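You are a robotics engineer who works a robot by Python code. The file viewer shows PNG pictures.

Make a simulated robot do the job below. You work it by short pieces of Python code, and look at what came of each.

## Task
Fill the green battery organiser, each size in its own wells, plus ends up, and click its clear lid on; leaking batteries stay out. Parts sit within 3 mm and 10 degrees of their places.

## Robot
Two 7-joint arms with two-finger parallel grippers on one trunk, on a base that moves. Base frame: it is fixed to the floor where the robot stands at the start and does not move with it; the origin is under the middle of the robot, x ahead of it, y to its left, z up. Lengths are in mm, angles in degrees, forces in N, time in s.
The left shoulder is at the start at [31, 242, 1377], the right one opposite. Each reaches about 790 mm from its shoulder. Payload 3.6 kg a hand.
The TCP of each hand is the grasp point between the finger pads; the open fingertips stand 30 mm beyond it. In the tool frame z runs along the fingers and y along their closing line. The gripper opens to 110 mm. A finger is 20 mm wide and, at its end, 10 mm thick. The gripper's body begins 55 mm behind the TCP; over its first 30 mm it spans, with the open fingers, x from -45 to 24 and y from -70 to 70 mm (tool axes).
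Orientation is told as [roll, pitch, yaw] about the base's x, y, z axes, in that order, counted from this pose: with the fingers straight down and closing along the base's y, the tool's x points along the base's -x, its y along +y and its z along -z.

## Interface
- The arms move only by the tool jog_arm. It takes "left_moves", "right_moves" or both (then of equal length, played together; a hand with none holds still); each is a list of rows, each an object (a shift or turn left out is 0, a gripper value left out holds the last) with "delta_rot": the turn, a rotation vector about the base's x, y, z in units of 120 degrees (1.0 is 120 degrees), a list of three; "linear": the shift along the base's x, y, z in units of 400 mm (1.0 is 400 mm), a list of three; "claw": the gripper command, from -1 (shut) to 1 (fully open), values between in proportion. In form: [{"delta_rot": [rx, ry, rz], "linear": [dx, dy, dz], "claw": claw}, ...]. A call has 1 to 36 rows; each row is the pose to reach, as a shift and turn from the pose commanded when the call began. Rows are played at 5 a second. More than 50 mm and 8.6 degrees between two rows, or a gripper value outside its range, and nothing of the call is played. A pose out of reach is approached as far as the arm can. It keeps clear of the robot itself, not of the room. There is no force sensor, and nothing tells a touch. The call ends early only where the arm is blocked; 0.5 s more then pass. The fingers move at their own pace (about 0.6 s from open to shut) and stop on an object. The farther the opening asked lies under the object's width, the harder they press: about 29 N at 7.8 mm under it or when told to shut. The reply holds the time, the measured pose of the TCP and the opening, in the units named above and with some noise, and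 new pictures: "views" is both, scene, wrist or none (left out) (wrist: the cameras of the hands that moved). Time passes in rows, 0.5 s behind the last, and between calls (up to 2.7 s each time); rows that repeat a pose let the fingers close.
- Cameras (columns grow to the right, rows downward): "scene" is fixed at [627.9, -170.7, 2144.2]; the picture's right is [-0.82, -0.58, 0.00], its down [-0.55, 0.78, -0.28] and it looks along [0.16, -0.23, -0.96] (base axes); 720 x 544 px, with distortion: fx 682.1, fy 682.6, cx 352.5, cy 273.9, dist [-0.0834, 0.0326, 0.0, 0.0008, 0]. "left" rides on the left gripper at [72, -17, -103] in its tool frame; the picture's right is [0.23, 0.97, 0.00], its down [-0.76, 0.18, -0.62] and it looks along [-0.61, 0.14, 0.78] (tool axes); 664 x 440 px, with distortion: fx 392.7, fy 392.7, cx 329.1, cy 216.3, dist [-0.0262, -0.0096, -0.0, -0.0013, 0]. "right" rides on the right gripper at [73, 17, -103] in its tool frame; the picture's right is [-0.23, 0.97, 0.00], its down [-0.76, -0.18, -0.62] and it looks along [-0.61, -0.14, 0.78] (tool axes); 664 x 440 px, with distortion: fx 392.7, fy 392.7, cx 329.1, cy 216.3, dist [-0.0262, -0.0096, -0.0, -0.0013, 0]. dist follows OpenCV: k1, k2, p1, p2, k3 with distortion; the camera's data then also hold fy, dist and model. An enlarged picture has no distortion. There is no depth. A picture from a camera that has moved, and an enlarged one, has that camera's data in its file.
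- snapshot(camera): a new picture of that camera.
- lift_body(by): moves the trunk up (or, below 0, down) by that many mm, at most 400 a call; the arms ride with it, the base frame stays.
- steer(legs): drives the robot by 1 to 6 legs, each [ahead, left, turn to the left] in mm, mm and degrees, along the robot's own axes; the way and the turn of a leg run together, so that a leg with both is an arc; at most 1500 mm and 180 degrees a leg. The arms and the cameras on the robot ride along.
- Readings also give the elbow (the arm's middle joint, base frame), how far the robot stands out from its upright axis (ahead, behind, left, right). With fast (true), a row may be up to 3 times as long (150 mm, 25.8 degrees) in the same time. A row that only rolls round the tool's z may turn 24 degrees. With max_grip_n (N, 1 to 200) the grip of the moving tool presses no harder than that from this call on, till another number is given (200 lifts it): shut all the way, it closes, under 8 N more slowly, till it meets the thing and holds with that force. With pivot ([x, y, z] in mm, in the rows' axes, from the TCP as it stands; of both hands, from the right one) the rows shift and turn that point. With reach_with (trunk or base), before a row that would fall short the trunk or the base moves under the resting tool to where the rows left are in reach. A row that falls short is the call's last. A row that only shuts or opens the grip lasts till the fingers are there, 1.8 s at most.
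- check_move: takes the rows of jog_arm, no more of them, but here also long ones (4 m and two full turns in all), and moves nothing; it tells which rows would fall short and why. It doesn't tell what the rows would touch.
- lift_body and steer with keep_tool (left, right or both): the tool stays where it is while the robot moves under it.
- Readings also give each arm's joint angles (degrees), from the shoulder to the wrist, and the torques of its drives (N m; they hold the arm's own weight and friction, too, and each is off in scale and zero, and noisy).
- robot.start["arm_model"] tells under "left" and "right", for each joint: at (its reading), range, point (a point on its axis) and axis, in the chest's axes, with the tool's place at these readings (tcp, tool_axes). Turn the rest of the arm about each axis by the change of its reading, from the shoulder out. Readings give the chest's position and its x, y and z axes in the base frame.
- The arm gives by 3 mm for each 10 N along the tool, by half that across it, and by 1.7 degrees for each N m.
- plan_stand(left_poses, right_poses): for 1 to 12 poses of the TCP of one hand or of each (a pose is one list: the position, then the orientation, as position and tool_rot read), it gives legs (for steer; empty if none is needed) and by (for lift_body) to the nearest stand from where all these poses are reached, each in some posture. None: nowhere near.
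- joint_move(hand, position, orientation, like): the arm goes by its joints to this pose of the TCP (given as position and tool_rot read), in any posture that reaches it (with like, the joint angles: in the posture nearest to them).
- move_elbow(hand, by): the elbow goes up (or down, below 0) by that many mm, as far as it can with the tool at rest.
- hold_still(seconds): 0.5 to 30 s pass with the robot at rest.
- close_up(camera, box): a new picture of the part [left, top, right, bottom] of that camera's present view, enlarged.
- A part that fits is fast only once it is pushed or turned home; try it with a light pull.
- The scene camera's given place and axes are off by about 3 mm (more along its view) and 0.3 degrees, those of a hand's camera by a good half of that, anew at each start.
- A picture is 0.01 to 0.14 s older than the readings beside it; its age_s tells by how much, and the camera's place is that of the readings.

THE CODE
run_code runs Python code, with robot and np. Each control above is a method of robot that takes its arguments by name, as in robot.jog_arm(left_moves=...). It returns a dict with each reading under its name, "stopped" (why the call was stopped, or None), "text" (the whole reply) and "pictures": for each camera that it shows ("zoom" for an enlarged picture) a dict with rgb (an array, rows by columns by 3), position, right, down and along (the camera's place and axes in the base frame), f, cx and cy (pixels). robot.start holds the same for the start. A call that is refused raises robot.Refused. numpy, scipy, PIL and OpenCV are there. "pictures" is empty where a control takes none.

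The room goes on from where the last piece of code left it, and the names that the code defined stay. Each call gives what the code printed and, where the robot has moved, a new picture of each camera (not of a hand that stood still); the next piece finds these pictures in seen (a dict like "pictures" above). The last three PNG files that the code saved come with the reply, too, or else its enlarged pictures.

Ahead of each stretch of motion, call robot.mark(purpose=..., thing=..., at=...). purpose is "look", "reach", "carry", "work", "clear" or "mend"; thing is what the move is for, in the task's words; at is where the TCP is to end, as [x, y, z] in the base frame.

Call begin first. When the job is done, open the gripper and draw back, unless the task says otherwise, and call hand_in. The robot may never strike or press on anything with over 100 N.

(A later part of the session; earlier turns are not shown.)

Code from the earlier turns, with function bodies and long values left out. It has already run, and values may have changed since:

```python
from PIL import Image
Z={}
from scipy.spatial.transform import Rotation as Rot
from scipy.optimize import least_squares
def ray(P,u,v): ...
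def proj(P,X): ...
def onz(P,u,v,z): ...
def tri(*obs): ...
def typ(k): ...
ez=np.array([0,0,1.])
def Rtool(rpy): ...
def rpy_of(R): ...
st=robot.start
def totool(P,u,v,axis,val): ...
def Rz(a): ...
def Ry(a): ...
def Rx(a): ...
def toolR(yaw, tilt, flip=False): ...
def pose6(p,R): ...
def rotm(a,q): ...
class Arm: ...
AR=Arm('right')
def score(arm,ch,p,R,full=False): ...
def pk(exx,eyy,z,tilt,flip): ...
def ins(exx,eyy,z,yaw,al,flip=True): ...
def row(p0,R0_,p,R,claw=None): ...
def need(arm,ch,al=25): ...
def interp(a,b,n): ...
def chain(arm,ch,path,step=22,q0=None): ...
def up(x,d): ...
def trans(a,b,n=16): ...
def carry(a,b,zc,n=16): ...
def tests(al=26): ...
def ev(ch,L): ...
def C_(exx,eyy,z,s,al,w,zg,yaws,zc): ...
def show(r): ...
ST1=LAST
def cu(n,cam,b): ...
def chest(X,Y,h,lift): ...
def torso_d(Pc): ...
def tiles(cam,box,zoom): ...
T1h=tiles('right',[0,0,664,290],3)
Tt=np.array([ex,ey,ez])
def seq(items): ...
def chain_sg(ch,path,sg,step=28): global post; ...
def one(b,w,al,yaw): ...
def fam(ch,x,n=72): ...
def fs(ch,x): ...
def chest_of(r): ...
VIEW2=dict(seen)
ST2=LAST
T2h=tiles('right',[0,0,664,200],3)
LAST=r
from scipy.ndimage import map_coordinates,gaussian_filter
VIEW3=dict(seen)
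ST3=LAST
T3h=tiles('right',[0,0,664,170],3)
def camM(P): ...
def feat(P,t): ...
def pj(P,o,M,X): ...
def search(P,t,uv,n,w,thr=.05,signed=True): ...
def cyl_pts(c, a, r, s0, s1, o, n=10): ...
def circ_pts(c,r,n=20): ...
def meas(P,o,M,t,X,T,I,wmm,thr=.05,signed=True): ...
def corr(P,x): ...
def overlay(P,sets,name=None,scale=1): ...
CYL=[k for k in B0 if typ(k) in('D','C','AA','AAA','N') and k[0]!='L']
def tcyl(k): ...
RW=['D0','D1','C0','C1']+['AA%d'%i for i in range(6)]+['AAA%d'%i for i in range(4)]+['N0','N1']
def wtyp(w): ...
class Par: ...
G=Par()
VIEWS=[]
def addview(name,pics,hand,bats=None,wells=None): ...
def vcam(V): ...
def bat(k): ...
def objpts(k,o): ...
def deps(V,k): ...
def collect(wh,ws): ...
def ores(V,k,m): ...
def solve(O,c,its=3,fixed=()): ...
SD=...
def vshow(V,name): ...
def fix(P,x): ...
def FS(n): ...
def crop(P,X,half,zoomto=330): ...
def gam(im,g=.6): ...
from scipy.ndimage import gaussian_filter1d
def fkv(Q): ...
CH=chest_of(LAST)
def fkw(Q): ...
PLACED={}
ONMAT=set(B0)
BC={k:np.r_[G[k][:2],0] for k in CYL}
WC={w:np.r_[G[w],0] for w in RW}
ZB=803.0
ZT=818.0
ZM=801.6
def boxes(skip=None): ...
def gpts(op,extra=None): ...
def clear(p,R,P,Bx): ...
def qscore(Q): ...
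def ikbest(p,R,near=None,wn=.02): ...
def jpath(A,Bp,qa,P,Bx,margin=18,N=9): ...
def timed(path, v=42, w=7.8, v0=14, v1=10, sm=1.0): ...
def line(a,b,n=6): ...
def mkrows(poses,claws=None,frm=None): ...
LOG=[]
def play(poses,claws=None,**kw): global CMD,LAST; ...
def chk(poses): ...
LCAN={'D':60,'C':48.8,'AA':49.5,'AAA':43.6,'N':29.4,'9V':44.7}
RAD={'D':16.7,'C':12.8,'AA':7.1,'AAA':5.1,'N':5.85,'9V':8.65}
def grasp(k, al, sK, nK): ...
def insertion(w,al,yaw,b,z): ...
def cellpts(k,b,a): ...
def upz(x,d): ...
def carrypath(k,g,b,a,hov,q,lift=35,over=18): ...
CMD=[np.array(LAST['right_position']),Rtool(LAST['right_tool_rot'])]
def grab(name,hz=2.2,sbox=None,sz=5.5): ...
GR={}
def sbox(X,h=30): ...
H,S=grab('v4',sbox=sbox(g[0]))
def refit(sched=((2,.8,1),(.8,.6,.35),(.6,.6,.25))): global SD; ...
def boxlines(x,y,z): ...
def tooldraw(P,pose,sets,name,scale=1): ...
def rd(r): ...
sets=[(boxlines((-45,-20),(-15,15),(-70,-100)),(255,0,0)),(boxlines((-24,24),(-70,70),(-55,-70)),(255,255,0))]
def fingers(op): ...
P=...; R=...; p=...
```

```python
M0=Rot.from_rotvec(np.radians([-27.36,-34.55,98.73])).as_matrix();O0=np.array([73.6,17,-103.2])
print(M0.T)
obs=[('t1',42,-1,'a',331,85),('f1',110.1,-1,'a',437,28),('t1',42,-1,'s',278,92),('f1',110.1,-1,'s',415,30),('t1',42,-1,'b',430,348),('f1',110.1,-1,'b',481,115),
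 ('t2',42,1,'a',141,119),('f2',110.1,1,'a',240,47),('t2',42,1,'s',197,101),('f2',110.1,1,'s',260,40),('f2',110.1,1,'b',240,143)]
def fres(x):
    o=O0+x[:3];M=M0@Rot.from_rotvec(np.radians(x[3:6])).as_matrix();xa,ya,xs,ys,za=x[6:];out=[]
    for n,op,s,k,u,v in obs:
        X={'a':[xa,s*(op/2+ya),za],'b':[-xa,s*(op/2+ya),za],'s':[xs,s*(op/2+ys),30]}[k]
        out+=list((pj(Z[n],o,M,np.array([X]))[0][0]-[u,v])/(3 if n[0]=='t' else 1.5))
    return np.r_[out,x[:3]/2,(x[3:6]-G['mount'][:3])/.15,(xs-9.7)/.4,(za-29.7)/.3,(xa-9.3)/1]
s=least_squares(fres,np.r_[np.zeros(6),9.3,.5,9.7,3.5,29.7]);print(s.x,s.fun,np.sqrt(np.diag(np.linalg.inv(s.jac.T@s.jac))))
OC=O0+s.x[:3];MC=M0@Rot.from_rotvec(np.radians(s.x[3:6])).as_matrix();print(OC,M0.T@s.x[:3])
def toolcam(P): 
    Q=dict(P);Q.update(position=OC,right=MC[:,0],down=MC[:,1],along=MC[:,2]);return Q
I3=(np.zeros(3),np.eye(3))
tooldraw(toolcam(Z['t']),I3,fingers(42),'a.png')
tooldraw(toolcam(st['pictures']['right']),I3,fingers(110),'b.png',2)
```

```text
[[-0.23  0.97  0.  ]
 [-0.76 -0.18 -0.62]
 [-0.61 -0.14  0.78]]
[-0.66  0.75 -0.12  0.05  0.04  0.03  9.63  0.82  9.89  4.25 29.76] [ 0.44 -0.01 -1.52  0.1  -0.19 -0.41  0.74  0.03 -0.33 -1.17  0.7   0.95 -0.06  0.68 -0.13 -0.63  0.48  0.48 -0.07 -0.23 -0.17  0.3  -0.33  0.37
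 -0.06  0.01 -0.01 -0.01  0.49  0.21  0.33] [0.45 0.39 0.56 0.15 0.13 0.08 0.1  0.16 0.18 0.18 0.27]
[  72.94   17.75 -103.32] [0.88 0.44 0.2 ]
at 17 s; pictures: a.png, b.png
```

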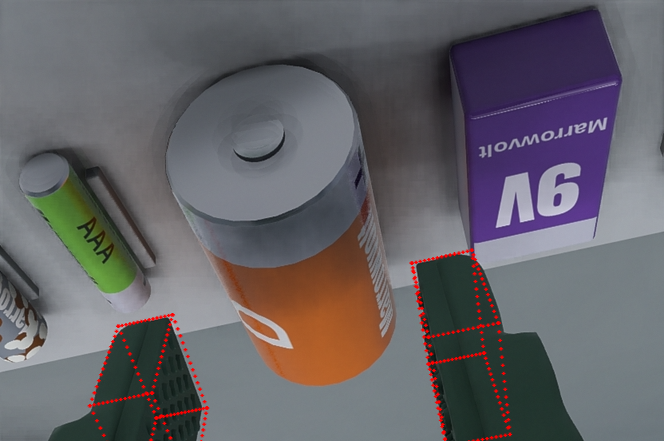

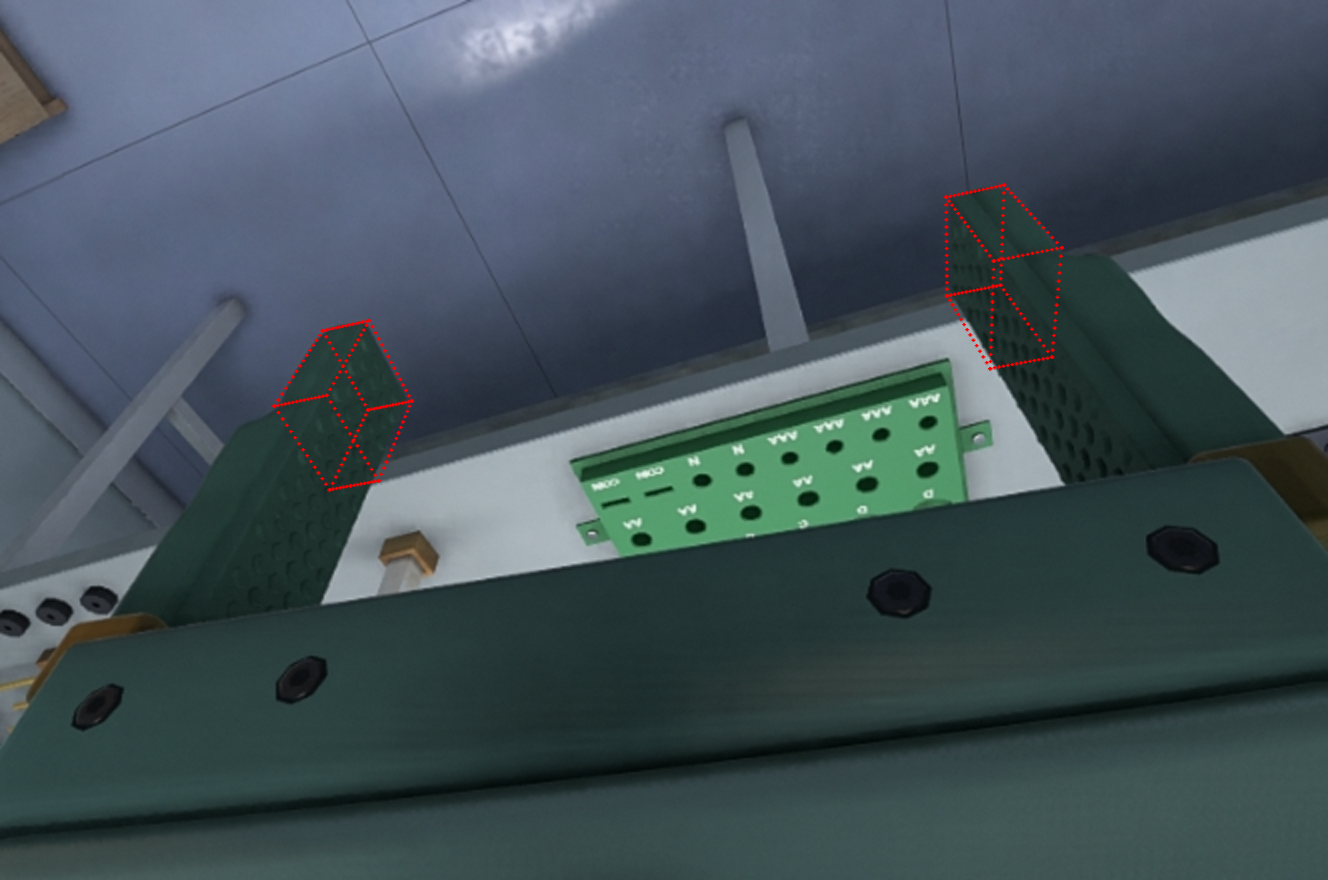

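```python
def setcam(pics,r_):
    p,R=rd(r_)
    for P in pics:
        if '_o' not in P: P['_o']=(np.array(P['position']),camM(P))
        o2,M2=P['_o'];R2=M2@M0.T;p2=o2-R2@O0
        Rm=Rot.from_matrix([R,R2]).mean().as_matrix();pm=.7*p+.3*p2
        M=Rm@MC;P.update(position=pm+Rm@OC,right=M[:,0],down=M[:,1],along=M[:,2])
for nm,r_ in(('v0',st),('v1',ST1),('v2',ST2),('v3',ST3),('v4',LAST)):
    setcam([V['P'] for V in VIEWS if V['name']==nm],r_);G[nm]=0
G['mount']=0;G.sg[G.ix['mount']]=[.15,.15,.15,.35,.35,.4]
refit(((3,1,2),(1.5,.8,.7),(.8,.6,.35),(.6,.6,.25)))
for k in('scene','mount','zmat','ztop','Db','D0','v0','v1','v2','v3','v4','tD','tC','tAAA'): print(k,G[k],SD[G.ix[k]])
def toolpose(name):
    V=[V for V in VIEWS if V['name']==name][0];o,M=vcam(V)
    m=G['mount'];Mc=MC@Rot.from_rotvec(np.radians(m[:3])).as_matrix();R=M@Mc.T;return o-R@(OC+MC@m[3:]),R
def perr(a,b): return a[0]-b[0],np.degrees(Rot.from_matrix(a[1]@b[1].T).as_rotvec())
print('true-cmd',perr(toolpose('v4'),CMD))
print(Tt@np.r_[G['Db'][:2],0]-Tt@np.r_[G['AAe'][:2],0],np.linalg.norm(G['AA0']-G['AA5'])/5)
```

```text
4282 0.11091431484866535
scene [ 0.   -0.25 -0.01 -0.05 -0.55  0.66] [0.1  0.1  0.08 2.29 2.3  1.9 ]
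mount [-0.02 -0.07  0.05 -0.1  -0.08 -0.28] [0.06 0.07 0.06 0.34 0.34 0.38]
zmat [803.96] [0.63]
ztop [818.72] [0.68]
Db [ 904.18 -472.65   -3.4 ] [0.66 0.56 0.18]
D0 [ 721.62 -415.76] [0.52 0.49]
v0 [-0.05  0.07  0.    0.2   0.08 -0.17] [0.07 0.08 0.07 0.55 0.54 0.55]
v1 [-0.04 -0.06 -0.01 -0.45  0.35 -0.17] [0.07 0.06 0.06 0.4  0.43 0.35]
v2 [ 0.01  0.02  0.05 -0.01  0.1   0.3 ] [0.06 0.06 0.05 0.37 0.38 0.32]
v3 [ 0.02 -0.05  0.02  0.09 -0.23 -0.17] [0.08 0.06 0.05 0.38 0.4  0.35]
v4 [ 0.05 -0.02 -0.03 -0.14 -0.53 -0.42] [0.08 0.07 0.05 0.39 0.38 0.39]
tD [16.69 46.84] [0.05 0.14]
tC [12.7 37.4] [0.05 0.12]
tAAA [ 4.82 33.22] [0.03 0.08]
true-cmd (array([-0.19,  0.99, -1.41]), array([-0.17,  0.01, -0.22]))
[100.42  12.36   0.  ] 43.39732306220644
at 17 s; pictures: none, as the robot has not moved
```

```python
def sync():
    global ZM,ZT,ZB
    ZM=G['zmat'][0];ZT=G['ztop'][0]+1.2;ZB=ZT-15
    sh=np.mean([np.r_[G[k][:2],0]-BC[k] for k in CYL],0)
    for k in BC: BC[k]=np.r_[G[k][:2],0] if k in CYL else BC[k]+sh
    sh=np.mean([np.r_[G[w],0]-WC[w] for w in RW],0)
    for w in WC: WC[w]=np.r_[G[w],0] if w in RW else WC[w]+sh
sync()
OFF=[np.array([-.1,.9,-1.2]),np.array([-.17,0,-.2])]
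def tocmd(x): return (x[0]-OFF[0],Rot.from_rotvec(-np.radians(OFF[1])).as_matrix()@x[1])
def now(): return (CMD[0]+OFF[0],Rot.from_rotvec(np.radians(OFF[1])).as_matrix()@CMD[1])
def go(poses,claws=None,**kw): return play([tocmd(x) for x in poses],claws,**kw)
def test(poses): return chk([tocmd(x) for x in poses])
def Q_(): return np.array(LAST['right_joint angles'])
g,b,a=grasp('Db',30,-11,6)
dn=timed([now()]+line(now(),g),v1=8)
hov=insertion('D0',30,80,b,ZT+5)
ps,Q=carrypath('Db',g,b,a,hov,Q_())
print(test(dn+ps))
robot.mark(purpose='reach',thing='D battery',at=g[0].tolist())
r=go(dn+[g,g],[42]*(len(dn)+1)+[24])
if 28<r['right_opening']<35:
    robot.mark(purpose='carry',thing='D battery to its well',at=hov[0].tolist())
    r=go(ps);ONMAT.discard('Db')
    H,S=grab('v5',sbox=sbox(WC['D0']+[0,0,840]))
    cu('t','right',[200,20,500,260])
    Image.fromarray(S[0]['rgb']).save('a.png');Image.fromarray(Z['t']['rgb']).save('b.png')
```

```text
carry rows 21 clear [10. 22. 25. 22. 21. 22. 22. 24. 20. 16. 19. 21. 21. 23. 21. 17. 18. 20. 22. 16.  5.] q end [-43.   3.  26. 120.  99. -61. 115.] min margin [ 23.  26. 121.  21.  65.  75.  57.]
every row is in reach
5 rows t 18.6 stop None err [-0.44  0.74 -0.34] [ 0.26 -0.03  0.15] open 33.2 q [-16.  46. -13. 110.  30. -82. 104.] chest z 1313.3
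21 rows t 23.2 stop None err [ 0.42 -0.22 -1.16] [ 0.02 -0.05  0.2 ] open 33.2 q [-48.  19.  15. 116. 104. -40. 105.] chest z 1312.4
at 23 s; pictures: scene, right, a.png, b.png
```

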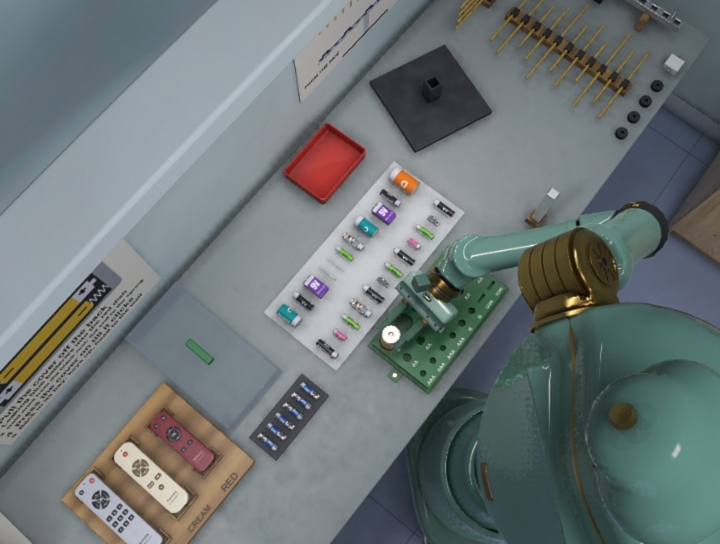

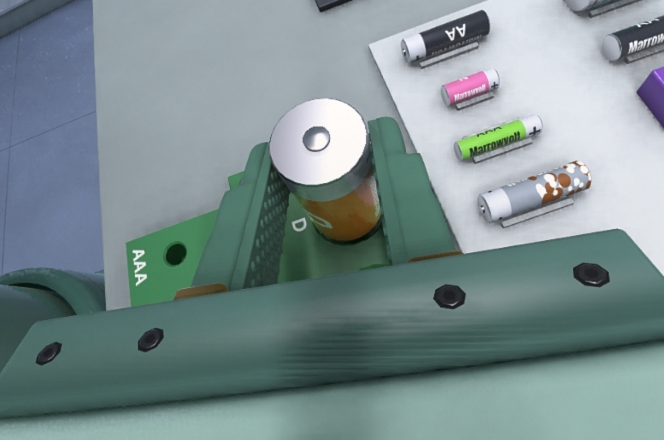

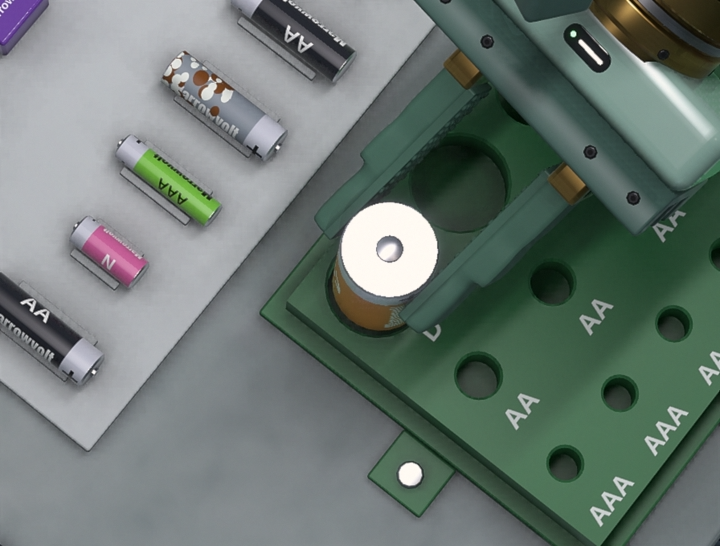

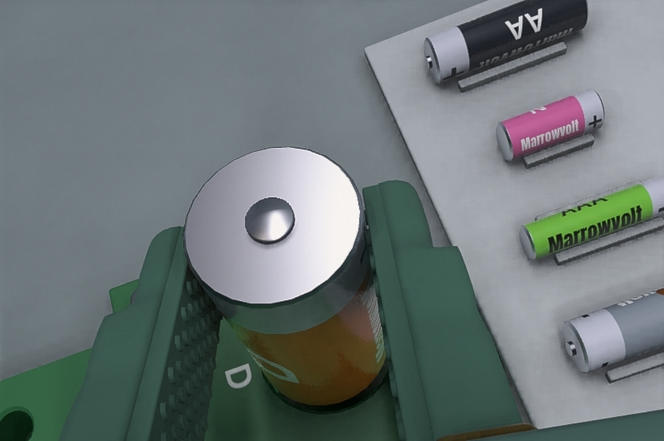

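```python
def addhand(name,H,bats,wells):
    setcam(H,GR[name]['r']);addview(name,H,True,bats=bats,wells=wells)
addhand('v5',H,['AAf','Nb','AAAd'],['AAA0'])
addview('s5',S,False,bats=[],wells=['AA0','AA1','AAA0','AAA1','AAA2'])
refit(((1.5,.6,.7),(.8,.6,.35),(.6,.6,.25)))
for k in('scene','mount','zmat','ztop','D0','v5'): print(k,G[k],SD[G.ix[k]])
sync();tp=toolpose('v5');print('true-cmd',perr(tp,CMD))
def FH(P,name): return fix(P,G['mount']+G[name])
def ringpts(c,a,r,n=40):
    u=np.cross(a,[1,0,0]) if abs(a[0])<.9 else np.cross(a,[0,1,0]);u/=np.linalg.norm(u);v=np.cross(a,u);an=np.arange(n)[:,None]*2*np.pi/n;e=np.cos(an)*u+np.sin(an)*v
    return c+r*e,np.cross(a,e),np.tile(c,(n,1))
def heldshow(P,t,bot,ax,w,half=30,size=500):
    Q=crop(P,bot+ax*LCAN[t]*.45,half,size);Q['rgb']=gam(Q['rgb'],.7)
    sets=[(ringpts(bot+ax*LCAN[t],ax,RAD[t]-.6)[0],(255,0,0)),(cyl_pts(bot,ax,RAD[t],.6,.8+G['t'+t][1],Q['position'])[0],(0,255,255)),(ringpts(WC[w]+[0,0,ZT],ez,RAD[t]+1.7)[0],(255,255,0))]
    return overlay(Q,[(proj(Q,X),c) for X,c in sets])
setcam([Z['t']],LAST)
bot=tp[0]+tp[1]@b;ax=tp[1]@a;print(bot-WC['D0'],ax)
Image.fromarray(np.hstack([heldshow(FS(S[0]),'D',bot,ax,'D0',32,650),heldshow(FH(Z['t'],'v5'),'D',bot,ax,'D0',40,650)])).save('a.png')
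```

```text
4665 0.10291243325406718
scene [ 0.   -0.25 -0.04  0.11 -0.48  0.69] [0.09 0.1  0.08 2.26 2.23 1.88]
mount [-0.01 -0.07  0.04 -0.11 -0.17 -0.31] [0.06 0.06 0.06 0.29 0.29 0.34]
zmat [803.91] [0.54]
ztop [818.76] [0.55]
D0 [ 721.34 -415.83] [0.42 0.4 ]
v5 [ 0.02  0.02  0.02  0.21 -0.27  0.1 ] [0.08 0.09 0.07 0.47 0.47 0.4 ]
true-cmd (array([-0.07, -0.03, -1.81]), array([ 0.02, -0.09,  0.1 ]))
[  0.29  -0.65 824.38] [-0. -0.  1.]
at 23 s; pictures: a.png
```

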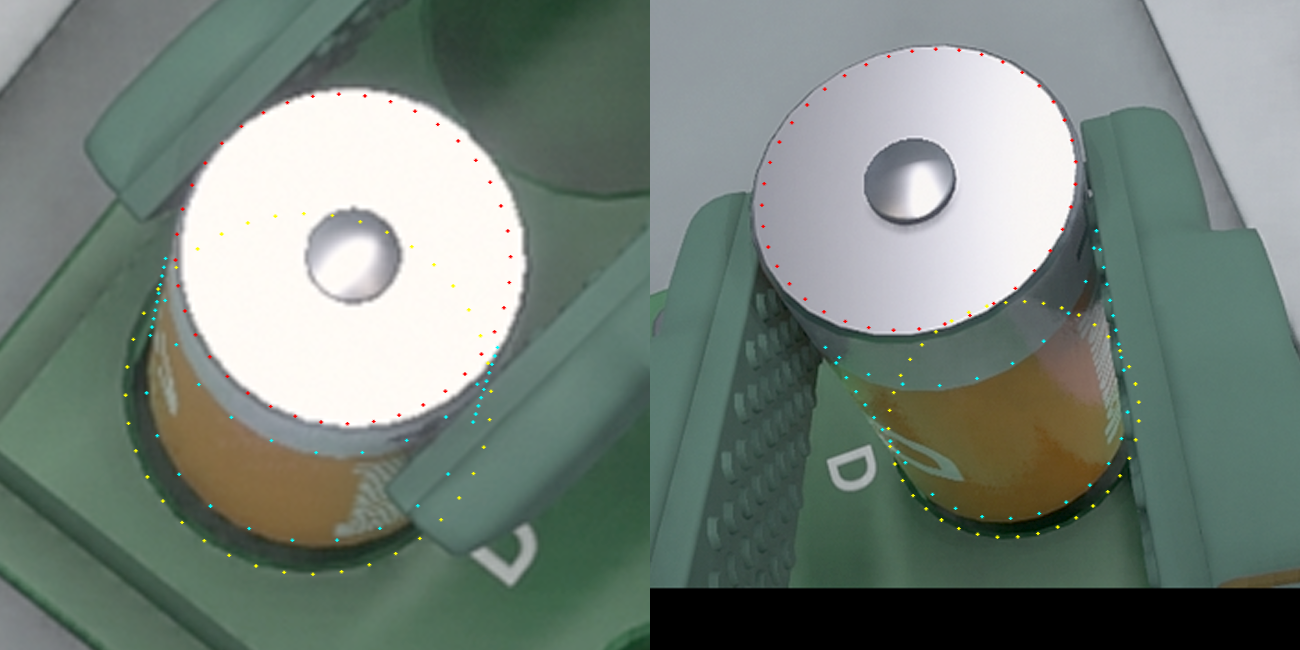

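```python
def colsearch(P,X,T,I,wmm,thr=8):
    o,M=np.array(P['position']),camM(P);uv,z=pj(P,o,M,X);tt=pj(P,o,M,X+T*.1)[0]-uv;n=np.c_[-tt[:,1],tt[:,0]];n/=np.linalg.norm(n,axis=1)[:,None]
    w=max(2.5,wmm*P['f']/z.mean());s=np.arange(-w-2,w+2.01,.5);pts=uv[:,None]+n[:,None]*s[None,:,None]
    Im=P.setdefault('_f',{}).setdefault('rgbs',gaussian_filter(255*(P['rgb']/255.)**.7,(.7,.7,0)))
    v=np.stack([map_coordinates(Im[...,c],[pts[...,1],pts[...,0]],order=1,mode='nearest') for c in range(3)],-1)
    gq=np.linalg.norm(v[:,:-6]-v[:,6:],axis=-1);sg=s[3:-3];i=np.clip((gq*np.exp(-.5*(sg/(1.2*w))**2)).argmax(1),2,len(sg)-3);k=np.arange(len(uv))
    ww=np.stack([np.maximum(gq[k,i+j]-.6*gq[k,i],0) for j in range(-2,3)],1)+1e-9;d=sg[i]+.5*(ww@np.arange(-2,3))/ww.sum(1)
    ok=(gq[k,i]>thr)&(uv>3).all(1)&(uv<np.array(Im.shape[1::-1])-3).all(1)
    return uv+n*d[:,None],n,ok
def occluded(X,o,tp,op):
    # is the sight line from o to X blocked by a finger or the gripper body
    Xl=(X-tp[0])@tp[1];ol=(o-tp[0])@tp[1];d=ol-Xl;out=np.zeros(len(X),bool)
    for lo,hi in [([-10.5,op/2+.1,4],[10.5,op/2+10.5,30.5]),([-10.5,-op/2-10.5,4],[10.5,-op/2-.1,30.5]),([-11,op/2+.1,-55],[11,op/2+16,5]),([-11,-op/2-16,-55],[11,-op/2-.1,5]),([-22,-60,-100],[22,60,-54])]:
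        with np.errstate(all='ignore'):
            t1=(np.array(lo)-Xl)/d;t2=(np.array(hi)-Xl)/d
        tn=np.minimum(t1,t2).max(1);tf=np.maximum(t1,t2).min(1);out|=(tn<tf)&(tf>0)&(tn<1)
    return out
def heldfit(t,tp,b,a,cams,w,op,wins=(1.3,.8,.5),sp=(.8,.5,1.2,1.5,.5)):
    def pose(x):
        R=Rot.from_rotvec(np.radians(tp[1][:,1]*x[3]+np.cross(tp[1]@a,tp[1][:,1])*x[4])).as_matrix();ax=R@tp[1]@a
        piv=tp[0]+tp[1]@(b+a*(LCAN[t]-12));n_=np.cross(tp[1][:,1],tp[1]@a)
        return piv+n_*x[0]+tp[1][:,1]*x[1]+tp[1]@a*x[2]-ax*(LCAN[t]-12),ax
    def pts(x,i,P):
        bot,ax=pose(x);A=ringpts(bot+ax*LCAN[t],ax,RAD[t]-.35+x[5+2*i],36);B_=cyl_pts(bot,ax,RAD[t]+x[6+2*i],.5,.8+G['t'+t][1],P['position'],12)
        return [np.vstack([u,v]) for u,v in zip(A,B_)]
    x=np.zeros(5+2*len(cams));sg=np.r_[sp,[.3,.12]*len(cams)]
    for win in wins:
        ms=[]
        for i,P in enumerate(cams):
            X,T,I=pts(x,i,P);m,n,ok=colsearch(P,X,T,I,win);ms.append((m,n,ok&~occluded(X,P['position'],tp,op)))
        def res(x):
            out=[]
            for i,P in enumerate(cams):
                uv,z=pj(P,np.array(P['position']),camM(P),pts(x,i,P)[0]);m,n,ok=ms[i];r=(((uv-m)*n).sum(1)*z/P['f'])[ok]
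                c=win*.4;out.append(np.sign(r)*c*np.sqrt(np.log1p((r/c)**2))/.35)
            return np.r_[np.concatenate(out),x/sg]
        x=least_squares(res,x).x
    bot,ax=pose(x);ims=[]
    for i,P in enumerate(cams):
        Q=crop(P,bot+ax*LCAN[t]*.42,(RAD[t]+LCAN[t]*.22+2)*(1.15 if P['f']<2500 else 1),620);Q['rgb']=gam(Q['rgb'],.7);X=pts(x,i,P)[0];ok=ms[i][2]
        ims.append(overlay(Q,[(proj(Q,X[ok]),(255,0,0)),(proj(Q,ringpts(WC[w]+[0,0,ZT],ez,RAD[t]+1.7)[0]),(255,255,0))]))
    Image.fromarray(np.hstack(ims)).save('fit.png')
    print('in-hand x',x,'foot-well',bot-WC[w]-[0,0,ZT],'lean deg',np.degrees(ax[:2]))
    return bot,ax
cams=[FS(S[0]),FH(Z['t'],'v5')]
for c in([cams[0]],[cams[1]],cams): bot,ax=heldfit('D',tp,b,a,c,'D0',33.2)
```

```text
in-hand x [ 0.6  -0.5   0.07  0.57 -0.06  0.13  0.09] foot-well [-0.18 -0.67  4.49] lean deg [-0.27 -0.73]
in-hand x [ 0.74 -0.25  1.02  0.05  0.02 -0.04  0.12] foot-well [-0.13 -1.27  5.43] lean deg [-0.08 -0.24]
in-hand x [ 0.51 -0.42  0.56  0.22 -0.07  0.12  0.15  0.    0.18] foot-well [-0.14 -0.88  4.98] lean deg [-0.2  -0.38]
at 23 s; pictures: fit.png
```

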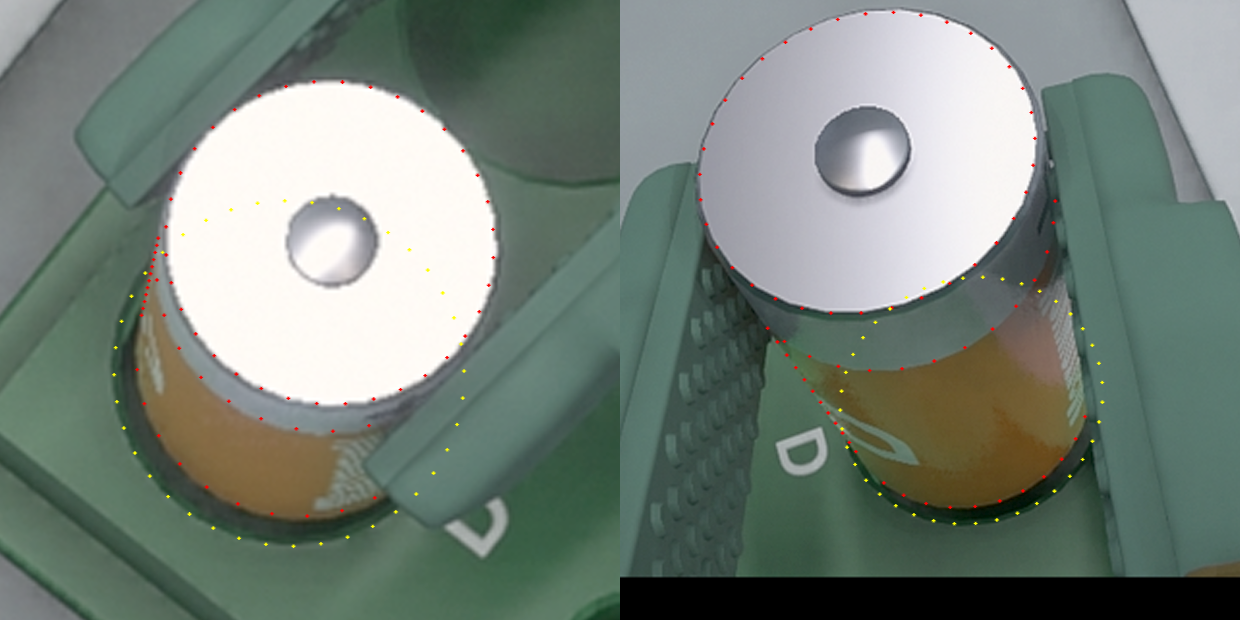

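```python
from scipy.signal import find_peaks
def prof(P,c,d,R_):
    s=np.arange(-R_,R_,.05);out=0
    for o_ in(-.5,0,.5):
        uv=proj(P,c+s[:,None]*d+np.cross(ez,d)*o_);out=out+map_coordinates(P['rgb'][...,1].astype(float),[uv[:,1],uv[:,0]],order=1)
    gq=gaussian_filter1d(out/3,3,order=1)*20;pk_,_=find_peaks(np.abs(gq),height=7)
    return [(round(float(s[i]),2),int(gq[i])) for i in pk_]
for n,ws in(('o1',['C1','AA3','AA4','AA5','N1']),('o2',['D0','D1','AA0','AA1','AAA0','AAA2','AAA3','N0'])):
    P=FS(n)
    for w in ws:
        c=WC[w]+[0,0,ZT];v=c-P['position'];tn=np.hypot(*v[:2])/-v[2];d=np.r_[v[:2],0]/np.hypot(*v[:2]);R_=RAD[wtyp(w)]+3
        print(w,'tan',round(tn,3),'along',prof(P,c,d,R_),'across',prof(P,c,np.cross(ez,d),R_))
```

```text
C1 tan 0.293 along [(-14.35, -71), (-10.0, 7), (9.05, -61), (10.15, 9), (13.55, 78), (14.85, 76)] across [(-14.75, -83), (-13.65, -82), (-12.8, 30), (-10.85, 7), (-8.4, 8), (9.65, -9), (11.25, -13), (12.45, -16), (13.4, 91), (14.45, 64)]
AA3 tan 0.28 along [(-8.5, -82), (-7.4, -8), (3.5, -52), (4.35, 9), (7.7, 85), (8.95, 68)] across [(-8.8, -74), (-7.75, -85), (-6.4, 23), (3.6, -8), (4.45, -11), (5.2, -9), (6.0, -7), (7.65, 79), (8.7, 70)]
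AA4 tan 0.312 along [(-8.5, -69), (-7.7, -11), (2.95, -53), (4.0, 7), (7.65, 87), (9.0, 67)] across [(-8.85, -72), (-7.8, -80), (-6.1, 25), (4.35, -8), (5.55, -14), (7.6, 82), (8.65, 66)]
AA5 tan 0.345 along [(-8.55, -65), (2.45, -54), (3.1, 7), (3.7, 7), (7.55, 89), (8.95, 64)] across [(-8.8, -74), (-7.8, -75), (-6.8, -11), (-5.3, 19), (4.8, -14), (7.65, 75), (8.7, 68)]
N1 tan 0.296 along [(-7.25, -59), (-6.55, -35), (0.55, -7), (1.95, -55), (2.7, 9), (3.3, 7), (6.35, 84), (7.7, 68)] across [(-7.55, -67), (-6.5, -87), (-5.65, -10), (-4.85, 15), (-4.25, 14), (2.7, -10), (3.7, -7), (4.3, -7), (6.35, 83), (7.4, 68)]
D0 tan 0.198 along [(-18.35, -59), (11.2, -7), (14.7, -49), (15.45, 11), (17.75, 67), (19.0, 74)] across [(-18.6, -78), (-17.55, -67), (-16.9, 22), (-15.1, 7), (-13.15, 7), (-12.0, 7), (-11.45, 7), (-10.95, 7), (16.0, -10), (17.2, -29), (17.8, 55), (18.75, 70)]
D1 tan 0.232 along [(-18.25, -70), (-17.55, 7), (8.35, -7), (10.95, -7), (14.2, -59), (15.0, 11), (17.75, 71), (19.05, 73)] across [(-18.7, -75), (-17.7, -72), (-17.0, 25), (-14.75, 10), (-12.8, 8), (15.35, -10), (17.0, -32), (17.65, 72), (18.65, 61)]
AA0 tan 0.184 along [(-8.35, -63), (-7.5, -13), (5.1, -52), (5.85, 11), (6.35, 9), (7.9, 74), (9.1, 77)] across [(-8.65, -82), (-7.7, -72), (-7.0, 26), (4.0, -10), (4.95, -15), (7.75, 89), (8.8, 63)]
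AA1 tan 0.216 along [(-8.5, -67), (-7.5, -11), (4.45, -49), (5.3, 11), (7.75, 73), (9.0, 78)] across [(-8.6, -74), (-7.55, -83), (-6.8, 28), (4.55, -10), (5.3, -14), (7.85, 80), (8.85, 64)]
AAA0 tan 0.174 along [(-6.5, -59), (-5.65, -33), (-2.0, -7), (3.2, -42), (4.05, 13), (5.75, 60), (7.0, 76)] across [(-6.7, -73), (-5.7, -78), (-4.95, 24), (2.6, -13), (5.75, 77), (6.8, 70)]
AAA2 tan 0.223 along [(-6.6, -71), (-5.7, -18), (2.3, -53), (3.05, 8), (3.6, 7), (5.6, 76), (6.85, 71)] across [(-6.7, -70), (-5.6, -90), (-4.35, 17), (2.45, -9), (3.15, -8), (4.2, -8), (5.75, 85), (6.8, 63)]
AAA3 tan 0.247 along [(-6.6, -63), (-5.85, -32), (1.95, -52), (2.75, 10), (5.6, 77), (6.9, 75)] across [(-6.7, -68), (-5.65, -86), (-4.2, 20), (2.0, -7), (2.75, -11), (5.7, 79), (6.75, 72)]
N0 tan 0.271 along [(-7.35, -61), (-6.55, -26), (2.3, -58), (3.15, 10), (6.35, 83), (7.65, 70)] across [(-7.45, -64), (-6.45, -81), (-4.65, 20), (2.9, -8), (4.0, -8), (4.6, -8), (6.45, 84), (7.55, 69)]
at 23 s; pictures: none, as the robot has not moved
```

```python
def sync():
    global ZM,ZT,ZB
    ZM=G['zmat'][0];ZT=G['ztop'][0]+1.0;ZB=ZT-16
    sh=np.mean([np.r_[G[k][:2],0]-BC[k] for k in CYL],0)
    for k in BC: BC[k]=np.r_[G[k][:2],0] if k in CYL else BC[k]+sh
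    sh=np.mean([np.r_[G[w],0]-WC[w] for w in RW],0)
    for w in WC: WC[w]=np.r_[G[w],0] if w in RW else WC[w]+sh
sync()
def gpts(op,extra=None):
    P=[]
    for sy in(1,-1):
        for x in(-10,10):
            for z,t in((30,10),(17,10),(4,15),(-18,15),(-40,15),(-52,15)):
                P+=[[x,sy*op/2,z],[x,sy*(op/2+t),z]]
    for x in(-24,24):
        for y in np.linspace(-60,60,9): P+=[[x,y,-55],[x,y,-95]]
    for y in(-17,0,17): P+=[[-45,y,-62],[-45,y,-102]]
    for d in np.array(np.meshgrid([-1,1],[-1,1],[-1,1])).reshape(3,-1).T: P.append(np.array([80,19,-112])+d*18)
    for a in np.arange(8)*np.pi/4: P+=[[42*np.cos(a),42*np.sin(a),-130],[55*np.cos(a),55*np.sin(a),-200]]
    P=np.array(P,float)
    return P if extra is None else np.vstack([P,extra])
def backpath(cur,pre,op,q,lift=36):
    P=gpts(op);Bx=boxes();A=upz(cur,lift);qa=ikbest(*A,q,5)
    mid,Q=jpath(A,upz(pre,8),qa,P,Bx,margin=16)
    ps=timed([cur]+line(cur,A)[:-1]+mid+line(mid[-1],pre,2),sm=.7)
    d=clear(np.array([x[0] for x in ps]),np.array([x[1] for x in ps]),P,Bx).min(1)
    print('back rows',len(ps),'clear',d.round(0),'q end',Q[-1].round(0),'min margin',np.minimum(Q-AR.rng[:,0],AR.rng[:,1]-Q).min(0).round(0))
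    return ps,Q
def lower(bot,w,gap=.7):
    # rows that centre the foot on the way down and lower it to the floor of the well
    global OFF
    c=now();d=WC[w]+[0,0,ZB+gap]-bot;h=bot[2]-ZT
    ks=[(1,-min(1.5,h*.3)),(1,-h),(1,-h-4),(1,-h-10),(1,d[2]+1.5),(1,d[2])]
    return [(c[0]+[d[0]*f,d[1]*f,z],c[1]) for f,z in ks]
OFF=list(perr(tp,CMD))
bot[1]+=.1
low=lower(bot,'D0');PLACED['D0']='Db'
g2,b2,a2=grasp('Da',26,-11,6);pre=upz(g2,36)
bk,Qb=backpath(low[-1],pre,42,Q_())
for yaw in(15,30,60,85):
    hov=insertion('D1',26,yaw,b2,ZT+5);ps,Q=carrypath('Da',g2,b2,a2,hov,Qb[-1])
    print(yaw,test(low[-1:]+bk+[g2]+ps+[upz(hov,-20)]))
```

```text
back rows 38 clear [ 2.  4.  2.  2. 12. 18. 27. 36. 34. 33. 34. 37. 31. 28. 30. 31. 29. 25. 23. 22. 23. 27. 30. 25. 22. 23. 25. 26. 27. 28. 23. 19. 17. 16. 16. 16. 15.
  9.] q end [ -12.   56.   20.   58.  109. -125. -126.] min margin [ 17.  42. 120.  25.  23.  39.  46.]
carry rows 20 clear [14. 24. 24. 22. 21. 20. 18. 18. 18. 14. 21. 30. 27. 20. 18. 23. 23. 13.  6.  5.] q end [ -28.   46.  -52.  124.  -30. -107.  -35.] min margin [37. 69. 95. 15. 57. 40. 44.]
15 right hand would fall short: row 14, 15, 16, 17, 18, 19, 20, 21, 22, 23, 24, 25, 26, 27, 28, 29, 30, 31 (row 14: joint 1, 7 at its end (1 is at the shoulder); short by 6.0 mm and 117.0 degrees; another posture of the arm reaches the last pose; with reach_with the robot looks for a place from which the rows are in reach)
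carry rows 20 clear [14. 24. 22. 18. 19. 19. 23. 24. 22. 19. 18. 20. 20. 17. 18. 18. 19. 14.  8.  5.] q end [-32.  55. -51. 124. -42. -91. -38.] min margin [29. 72. 96. 13. 57. 40. 44.]
30 right hand would fall short: row 14, 15, 16, 17, 18, 19, 20, 21, 22, 23, 24, 25, 26, 27, 28, 29, 30, 31 (row 14: joint 1, 7 at its end (1 is at the shoulder); short by 6.0 mm and 117.0 degrees; another posture of the arm reaches the last pose; with reach_with the robot looks for a place from which the rows are in reach)
carry rows 29 clear [14. 24. 22. 19. 18. 17. 15. 18. 20. 17. 17. 16. 17. 18. 19. 19. 19. 18. 17. 16. 15. 24. 31. 17. 21. 21. 16. 13.  5.] q end [-39.  71. -45. 120. -71. -62. -33.] min margin [ 27.  76. 102.  24.  57.  40.  44.]
60 right hand would fall short: row 14, 15, 16, 17, 18, 19, 20, 21, 22, 23, 24, 25, 26, 27, 28, 29, 30, 31, 32, 33 (row 14: joint 1, 7 at its end (1 is at the shoulder); short by 5.0 mm and 109.0 degrees; another posture of the arm reaches the last pose; with reach_with the robot looks for a place from which the rows are in reach)
carry rows 38 clear [14. 25. 24. 25. 26. 28. 29. 29. 29. 27. 21. 17. 16. 18. 22. 21. 22. 23. 20. 20. 19. 19. 18. 18. 18. 18. 18. 18. 19. 23. 19. 18. 19. 20. 21. 18. 16.
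  5.] q end [-43.   4.  35. 112. 118. -76. 106.] min margin [ 23.  27. 111.  32.  39.  40.  44.]
85 right hand would fall short: row 10, 11, 12, 13, 14, 15, 16, 17, 18, 19 (row 10: joint 1, 7 at its end (1 is at the shoulder); short by 8.0 mm and 110.0 degrees; another posture of the arm reaches the last pose; with reach_with the robot looks for a place from which the rows are in reach)
at 23 s; pictures: scene
```

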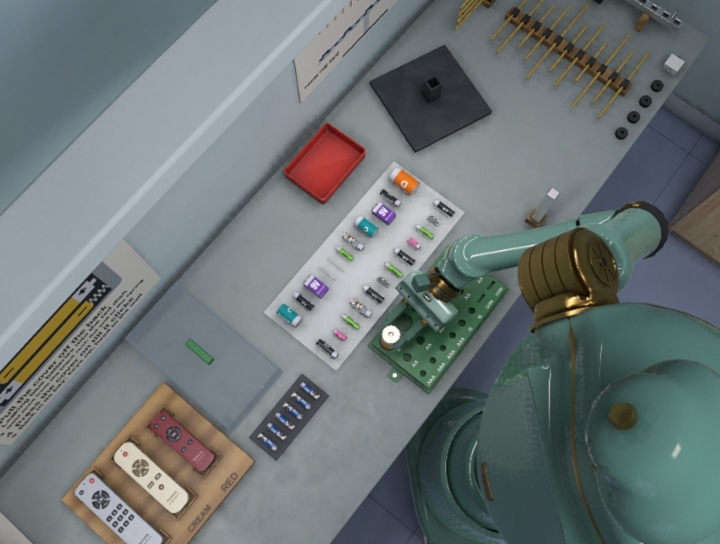

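```python
def jac(q):
    qr=np.radians(q);R=np.eye(3);t=np.zeros(3);ax=[];pt=[]
    for i in range(7):
        ax.append(R@AR.ax[i]);pt.append(R@AR.pt[i]+t);Ri=rotm(AR.ax[i],qr[i]-AR.at[i]);t=t+R@(AR.pt[i]-Ri@AR.pt[i]);R=R@Ri
    p=R@AR.tcp+t;ax=np.array(ax);pt=np.array(pt)
    return p,R@AR.T,np.vstack([np.cross(ax,p-pt).T,ax.T])
def track(q,poses,start,W=np.ones(7),k=0,sub=3):
    q=np.array(q,float);out=[];prev=start;mid=AR.rng.mean(1);hw=(AR.rng[:,1]-AR.rng[:,0])/2
    for x in poses:
        for p,R in interp(prev,x,sub):
            pc,Rc=CH[1].T@(p-CH[0]),CH[1].T@R
            for it in range(2):
                p0,R0_,J=jac(q);e=np.r_[pc-p0,Rot.from_matrix(Rc@R0_.T).as_rotvec()];Jp=(J/W).T@np.linalg.inv((J/W)@J.T+np.diag([1,1,1,1e-5,1e-5,1e-5]))
                dq=Jp@e
                if k and it==0: dq+=(np.eye(7)-Jp@J)@(-k*np.radians(q-mid)/np.radians(hw)**2)
                q=q+np.degrees(dq)
        out.append(q.copy());prev=x
    return np.array(out)
g0,b0,a0=grasp('Db',30,-11,6);ONMAT.add('Db');PLACED.clear()
ps0,Q0=carrypath('Db',g0,b0,a0,insertion('D0',30,80,b0,ZT+5),np.array([-16,46,-13,110,30,-82,104.]));ONMAT.discard('Db');PLACED['D0']='Db'
q0=np.array(LOG[1][2]['right_joint angles']);print(LAST['right_joint angles'])
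for k in(0,.003,.01,.03,.1): print(k,track(q0,ps0,g0,k=k)[-1].round(0))
print(track(Q_(),bk,low[-1])[::3].round(0));print(Qb[::4].round(0))
```

```text
carry rows 21 clear [10. 22. 28. 28. 28. 28. 28. 29. 24. 19. 18. 18. 18. 20. 20. 18. 19. 20. 22. 16.  5.] q end [-43.   3.  26. 120.  99. -61. 115.] min margin [ 23.  26. 121.  19.  65.  75.  57.]
[-47.8, 18.6, 15.1, 116.2, 103.7, -40.1, 105.4]
0 [-47.  17.  16. 116. 103. -41. 106.]
0.003 [-47.  18.  15. 116. 103. -41. 106.]
0.01 [-48.  19.  15. 116. 104. -39. 105.]
0.03 [-49.  22.  13. 116. 105. -36. 104.]
0.1 [-50.  29.   8. 116. 109. -27.  99.]
[[ -47.   18.   15.  115.  105.  -40.  104.]
 [ -49.   23.   19.  116.  110.  -48.   94.]
 [ -47.   26.   24.  110.  119.  -61.   74.]
 [ -44.   29.   28.  103.  127.  -74.   55.]
 [ -39.   33.   30.   96.  132.  -87.   36.]
 [ -35.   36.   30.   88.  135.  -99.   19.]
 [ -30.   40.   30.   81.  137. -111.    1.]
 [ -25.   43.   31.   75.  136. -121.  -16.]
 [ -21.   44.   31.   71.  133. -130.  -34.]
 [ -16.   45.   32.   67.  128. -139.  -53.]
 [ -10.   44.   35.   64.  119. -146.  -74.]
 [  -4.   43.   39.   61.  106. -150.  -99.]
 [  -1.   43.   40.   58.   95. -148. -120.]]
[[ -49.   19.   16.  119.  102.  -40.  109.]
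 [ -48.   24.   22.  113.  114.  -54.   85.]
 [ -46.   30.   26.  106.  125.  -67.   61.]
 [ -43.   36.   27.   97.  134.  -79.   37.]
 [ -39.   42.   26.   88.  139.  -90.   13.]
 [ -34.   48.   24.   80.  141. -101.   -9.]
 [ -30.   52.   22.   73.  140. -109.  -32.]
 [ -26.   55.   20.   69.  135. -116.  -54.]
 [ -21.   56.   20.   66.  128. -120.  -77.]
 [ -17.   56.   20.   62.  119. -123. -102.]
 [ -12.   56.   20.   58.  109. -125. -126.]]
at 23 s; pictures: none, as the robot has not moved
```

```python
def mkrows(poses,claws=None,frm=None):
    p0,R0_=frm or CMD;out=[];prev=np.zeros(3)
    for i,(p,R) in enumerate(poses):
        v=Rot.from_matrix(R@R0_.T).as_rotvec();n=np.linalg.norm(v)
        if n>1e-6:
            v2=v-2*np.pi*v/n
            if np.linalg.norm(v2-prev)<np.linalg.norm(v-prev): v=v2
        prev=v;d={'linear':((np.array(p)-p0)/400).tolist(),'delta_rot':(v/np.radians(120)).tolist()}
        if claws is not None and claws[i] is not None: d['claw']=float(claws[i]/55-1)
        out.append(d)
    return out
def steps(poses):
    r=mkrows([tocmd(x) for x in poses]);L=np.array([[0,0,0]]+[x['linear'] for x in r])*400;A=np.array([[0,0,0]]+[x['delta_rot'] for x in r])*120
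    return np.linalg.norm(np.diff(L,axis=0),axis=1).max().round(1),np.linalg.norm(np.diff(A,axis=0),axis=1).max().round(2),np.linalg.norm(A[-1]).round()
def tsum(Q): return 'tracked end %s min margin %s'%(Q[-1].round(0),np.minimum(Q-AR.rng[:,0],AR.rng[:,1]-Q).min(0).round(0))+' q6max %.0f'%Q[:,5].max()
print(test(low[-1:]+bk+[g2]),steps(low+bk))
Qt=track(Q_(),low+bk+[g2],now(),k=.006);print(tsum(Qt))
for yaw in(20,30,45,60):
    hov=insertion('D1',26,yaw,b2,ZT+5);ps,Q=carrypath('Da',g2,b2,a2,hov,Qt[-1])
    print(yaw,tsum(track(Qt[-1],ps+[upz(hov,-20)],g2,k=.006)),test(low[-1:]+bk+[g2]+ps+[upz(hov,-20)]))
```

```text
every row is in reach (np.float64(17.9), np.float64(11.92), np.float64(248.0))
tracked end [   3.   44.   33.   47.   82. -130. -137.] min margin [ 17.  41. 110.  26.  27.  17.  35.] q6max -39
carry rows 25 clear [14. 25. 24. 22. 20. 20. 18. 17. 18. 19. 22. 23. 19. 18. 18. 18. 12. 16. 27. 18. 24. 22. 13.  6.  5.] q end [ -29.   49.  -51.  124.  -34. -101.  -37.] min margin [36. 66. 96. 20. 69. 23. 47.]
20 tracked end [-30.  44. -48. 115. -40. -93. -37.] min margin [33. 63. 99. 20. 74. 23. 41.] q6max -93 every row is in reach
carry rows 26 clear [14. 24. 22. 21. 23. 20. 18. 18. 18. 17. 17. 17. 14. 18. 20. 21. 15. 11. 15. 24. 14. 20. 19. 14.  8.  5.] q end [-32.  55. -51. 124. -42. -91. -38.] min margin [34. 67. 96. 20. 69. 23. 47.]
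30 tracked end [-32.  49. -48. 115. -48. -83. -38.] min margin [30. 64. 99. 20. 73. 23. 41.] q6max -83 every row is in reach
carry rows 27 clear [14. 24. 21. 18. 18. 18. 17. 20. 21. 18. 15. 16. 17. 17. 17. 20. 21.  9.  7. 18. 21. 11. 18. 19. 16. 12.  5.] q end [-35.  64. -49. 123. -55. -76. -38.] min margin [31. 68. 98. 21. 69. 23. 47.]
45 tracked end [-35.  57. -46. 114. -62. -69. -37.] min margin [ 26.  66. 101.  22.  74.  23.  41.] q6max -69 every row is in reach
carry rows 28 clear [15. 24. 21. 18. 18. 18. 21. 24. 20. 17. 19. 21. 21. 21. 19. 17. 23. 18.  8.  9. 19. 18. 13. 20. 20. 17. 14.  5.] q end [-39.  71. -45. 120. -71. -62. -33.] min margin [ 25.  68. 102.  24.  69.  23.  47.]
60 tracked end [-37.  63. -44. 111. -78. -57. -31.] min margin [ 23.  66. 103.  25.  74.  23.  41.] q6max -57 every row is in reach
at 23 s; pictures: scene
```

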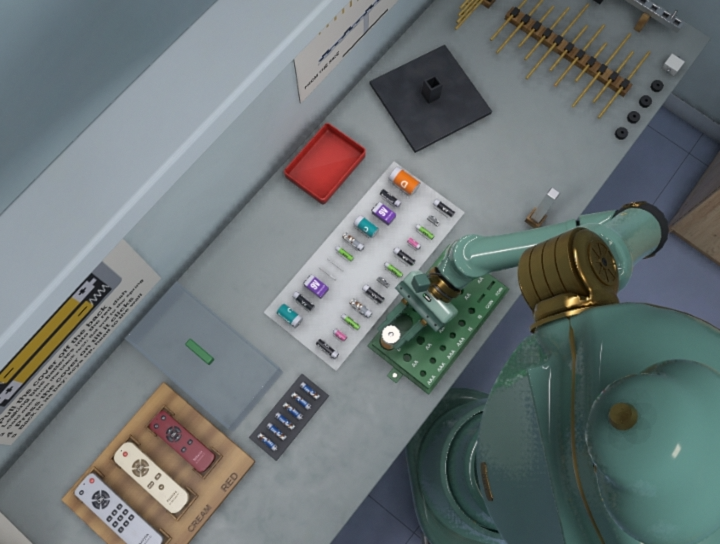

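```python
robot.mark(purpose='carry',thing='D battery into its well',at=low[-1][0].tolist())
r=go(low)
H,S=grab('v6',sbox=sbox(WC['D0']+[0,0,840]))
cu('t','right',[200,20,500,260])
Image.fromarray(S[0]['rgb']).save('a.png');Image.fromarray(Z['t']['rgb']).save('b.png')
```

```text
6 rows t 24.7 stop None err [-1.02 -0.61 -0.18] [ 0.   -0.14  0.23] open 33.2 q [-45.  16.  15. 112. 105. -42. 102.] chest z 1313.1
at 25 s; pictures: scene, right, a.png, b.png
```

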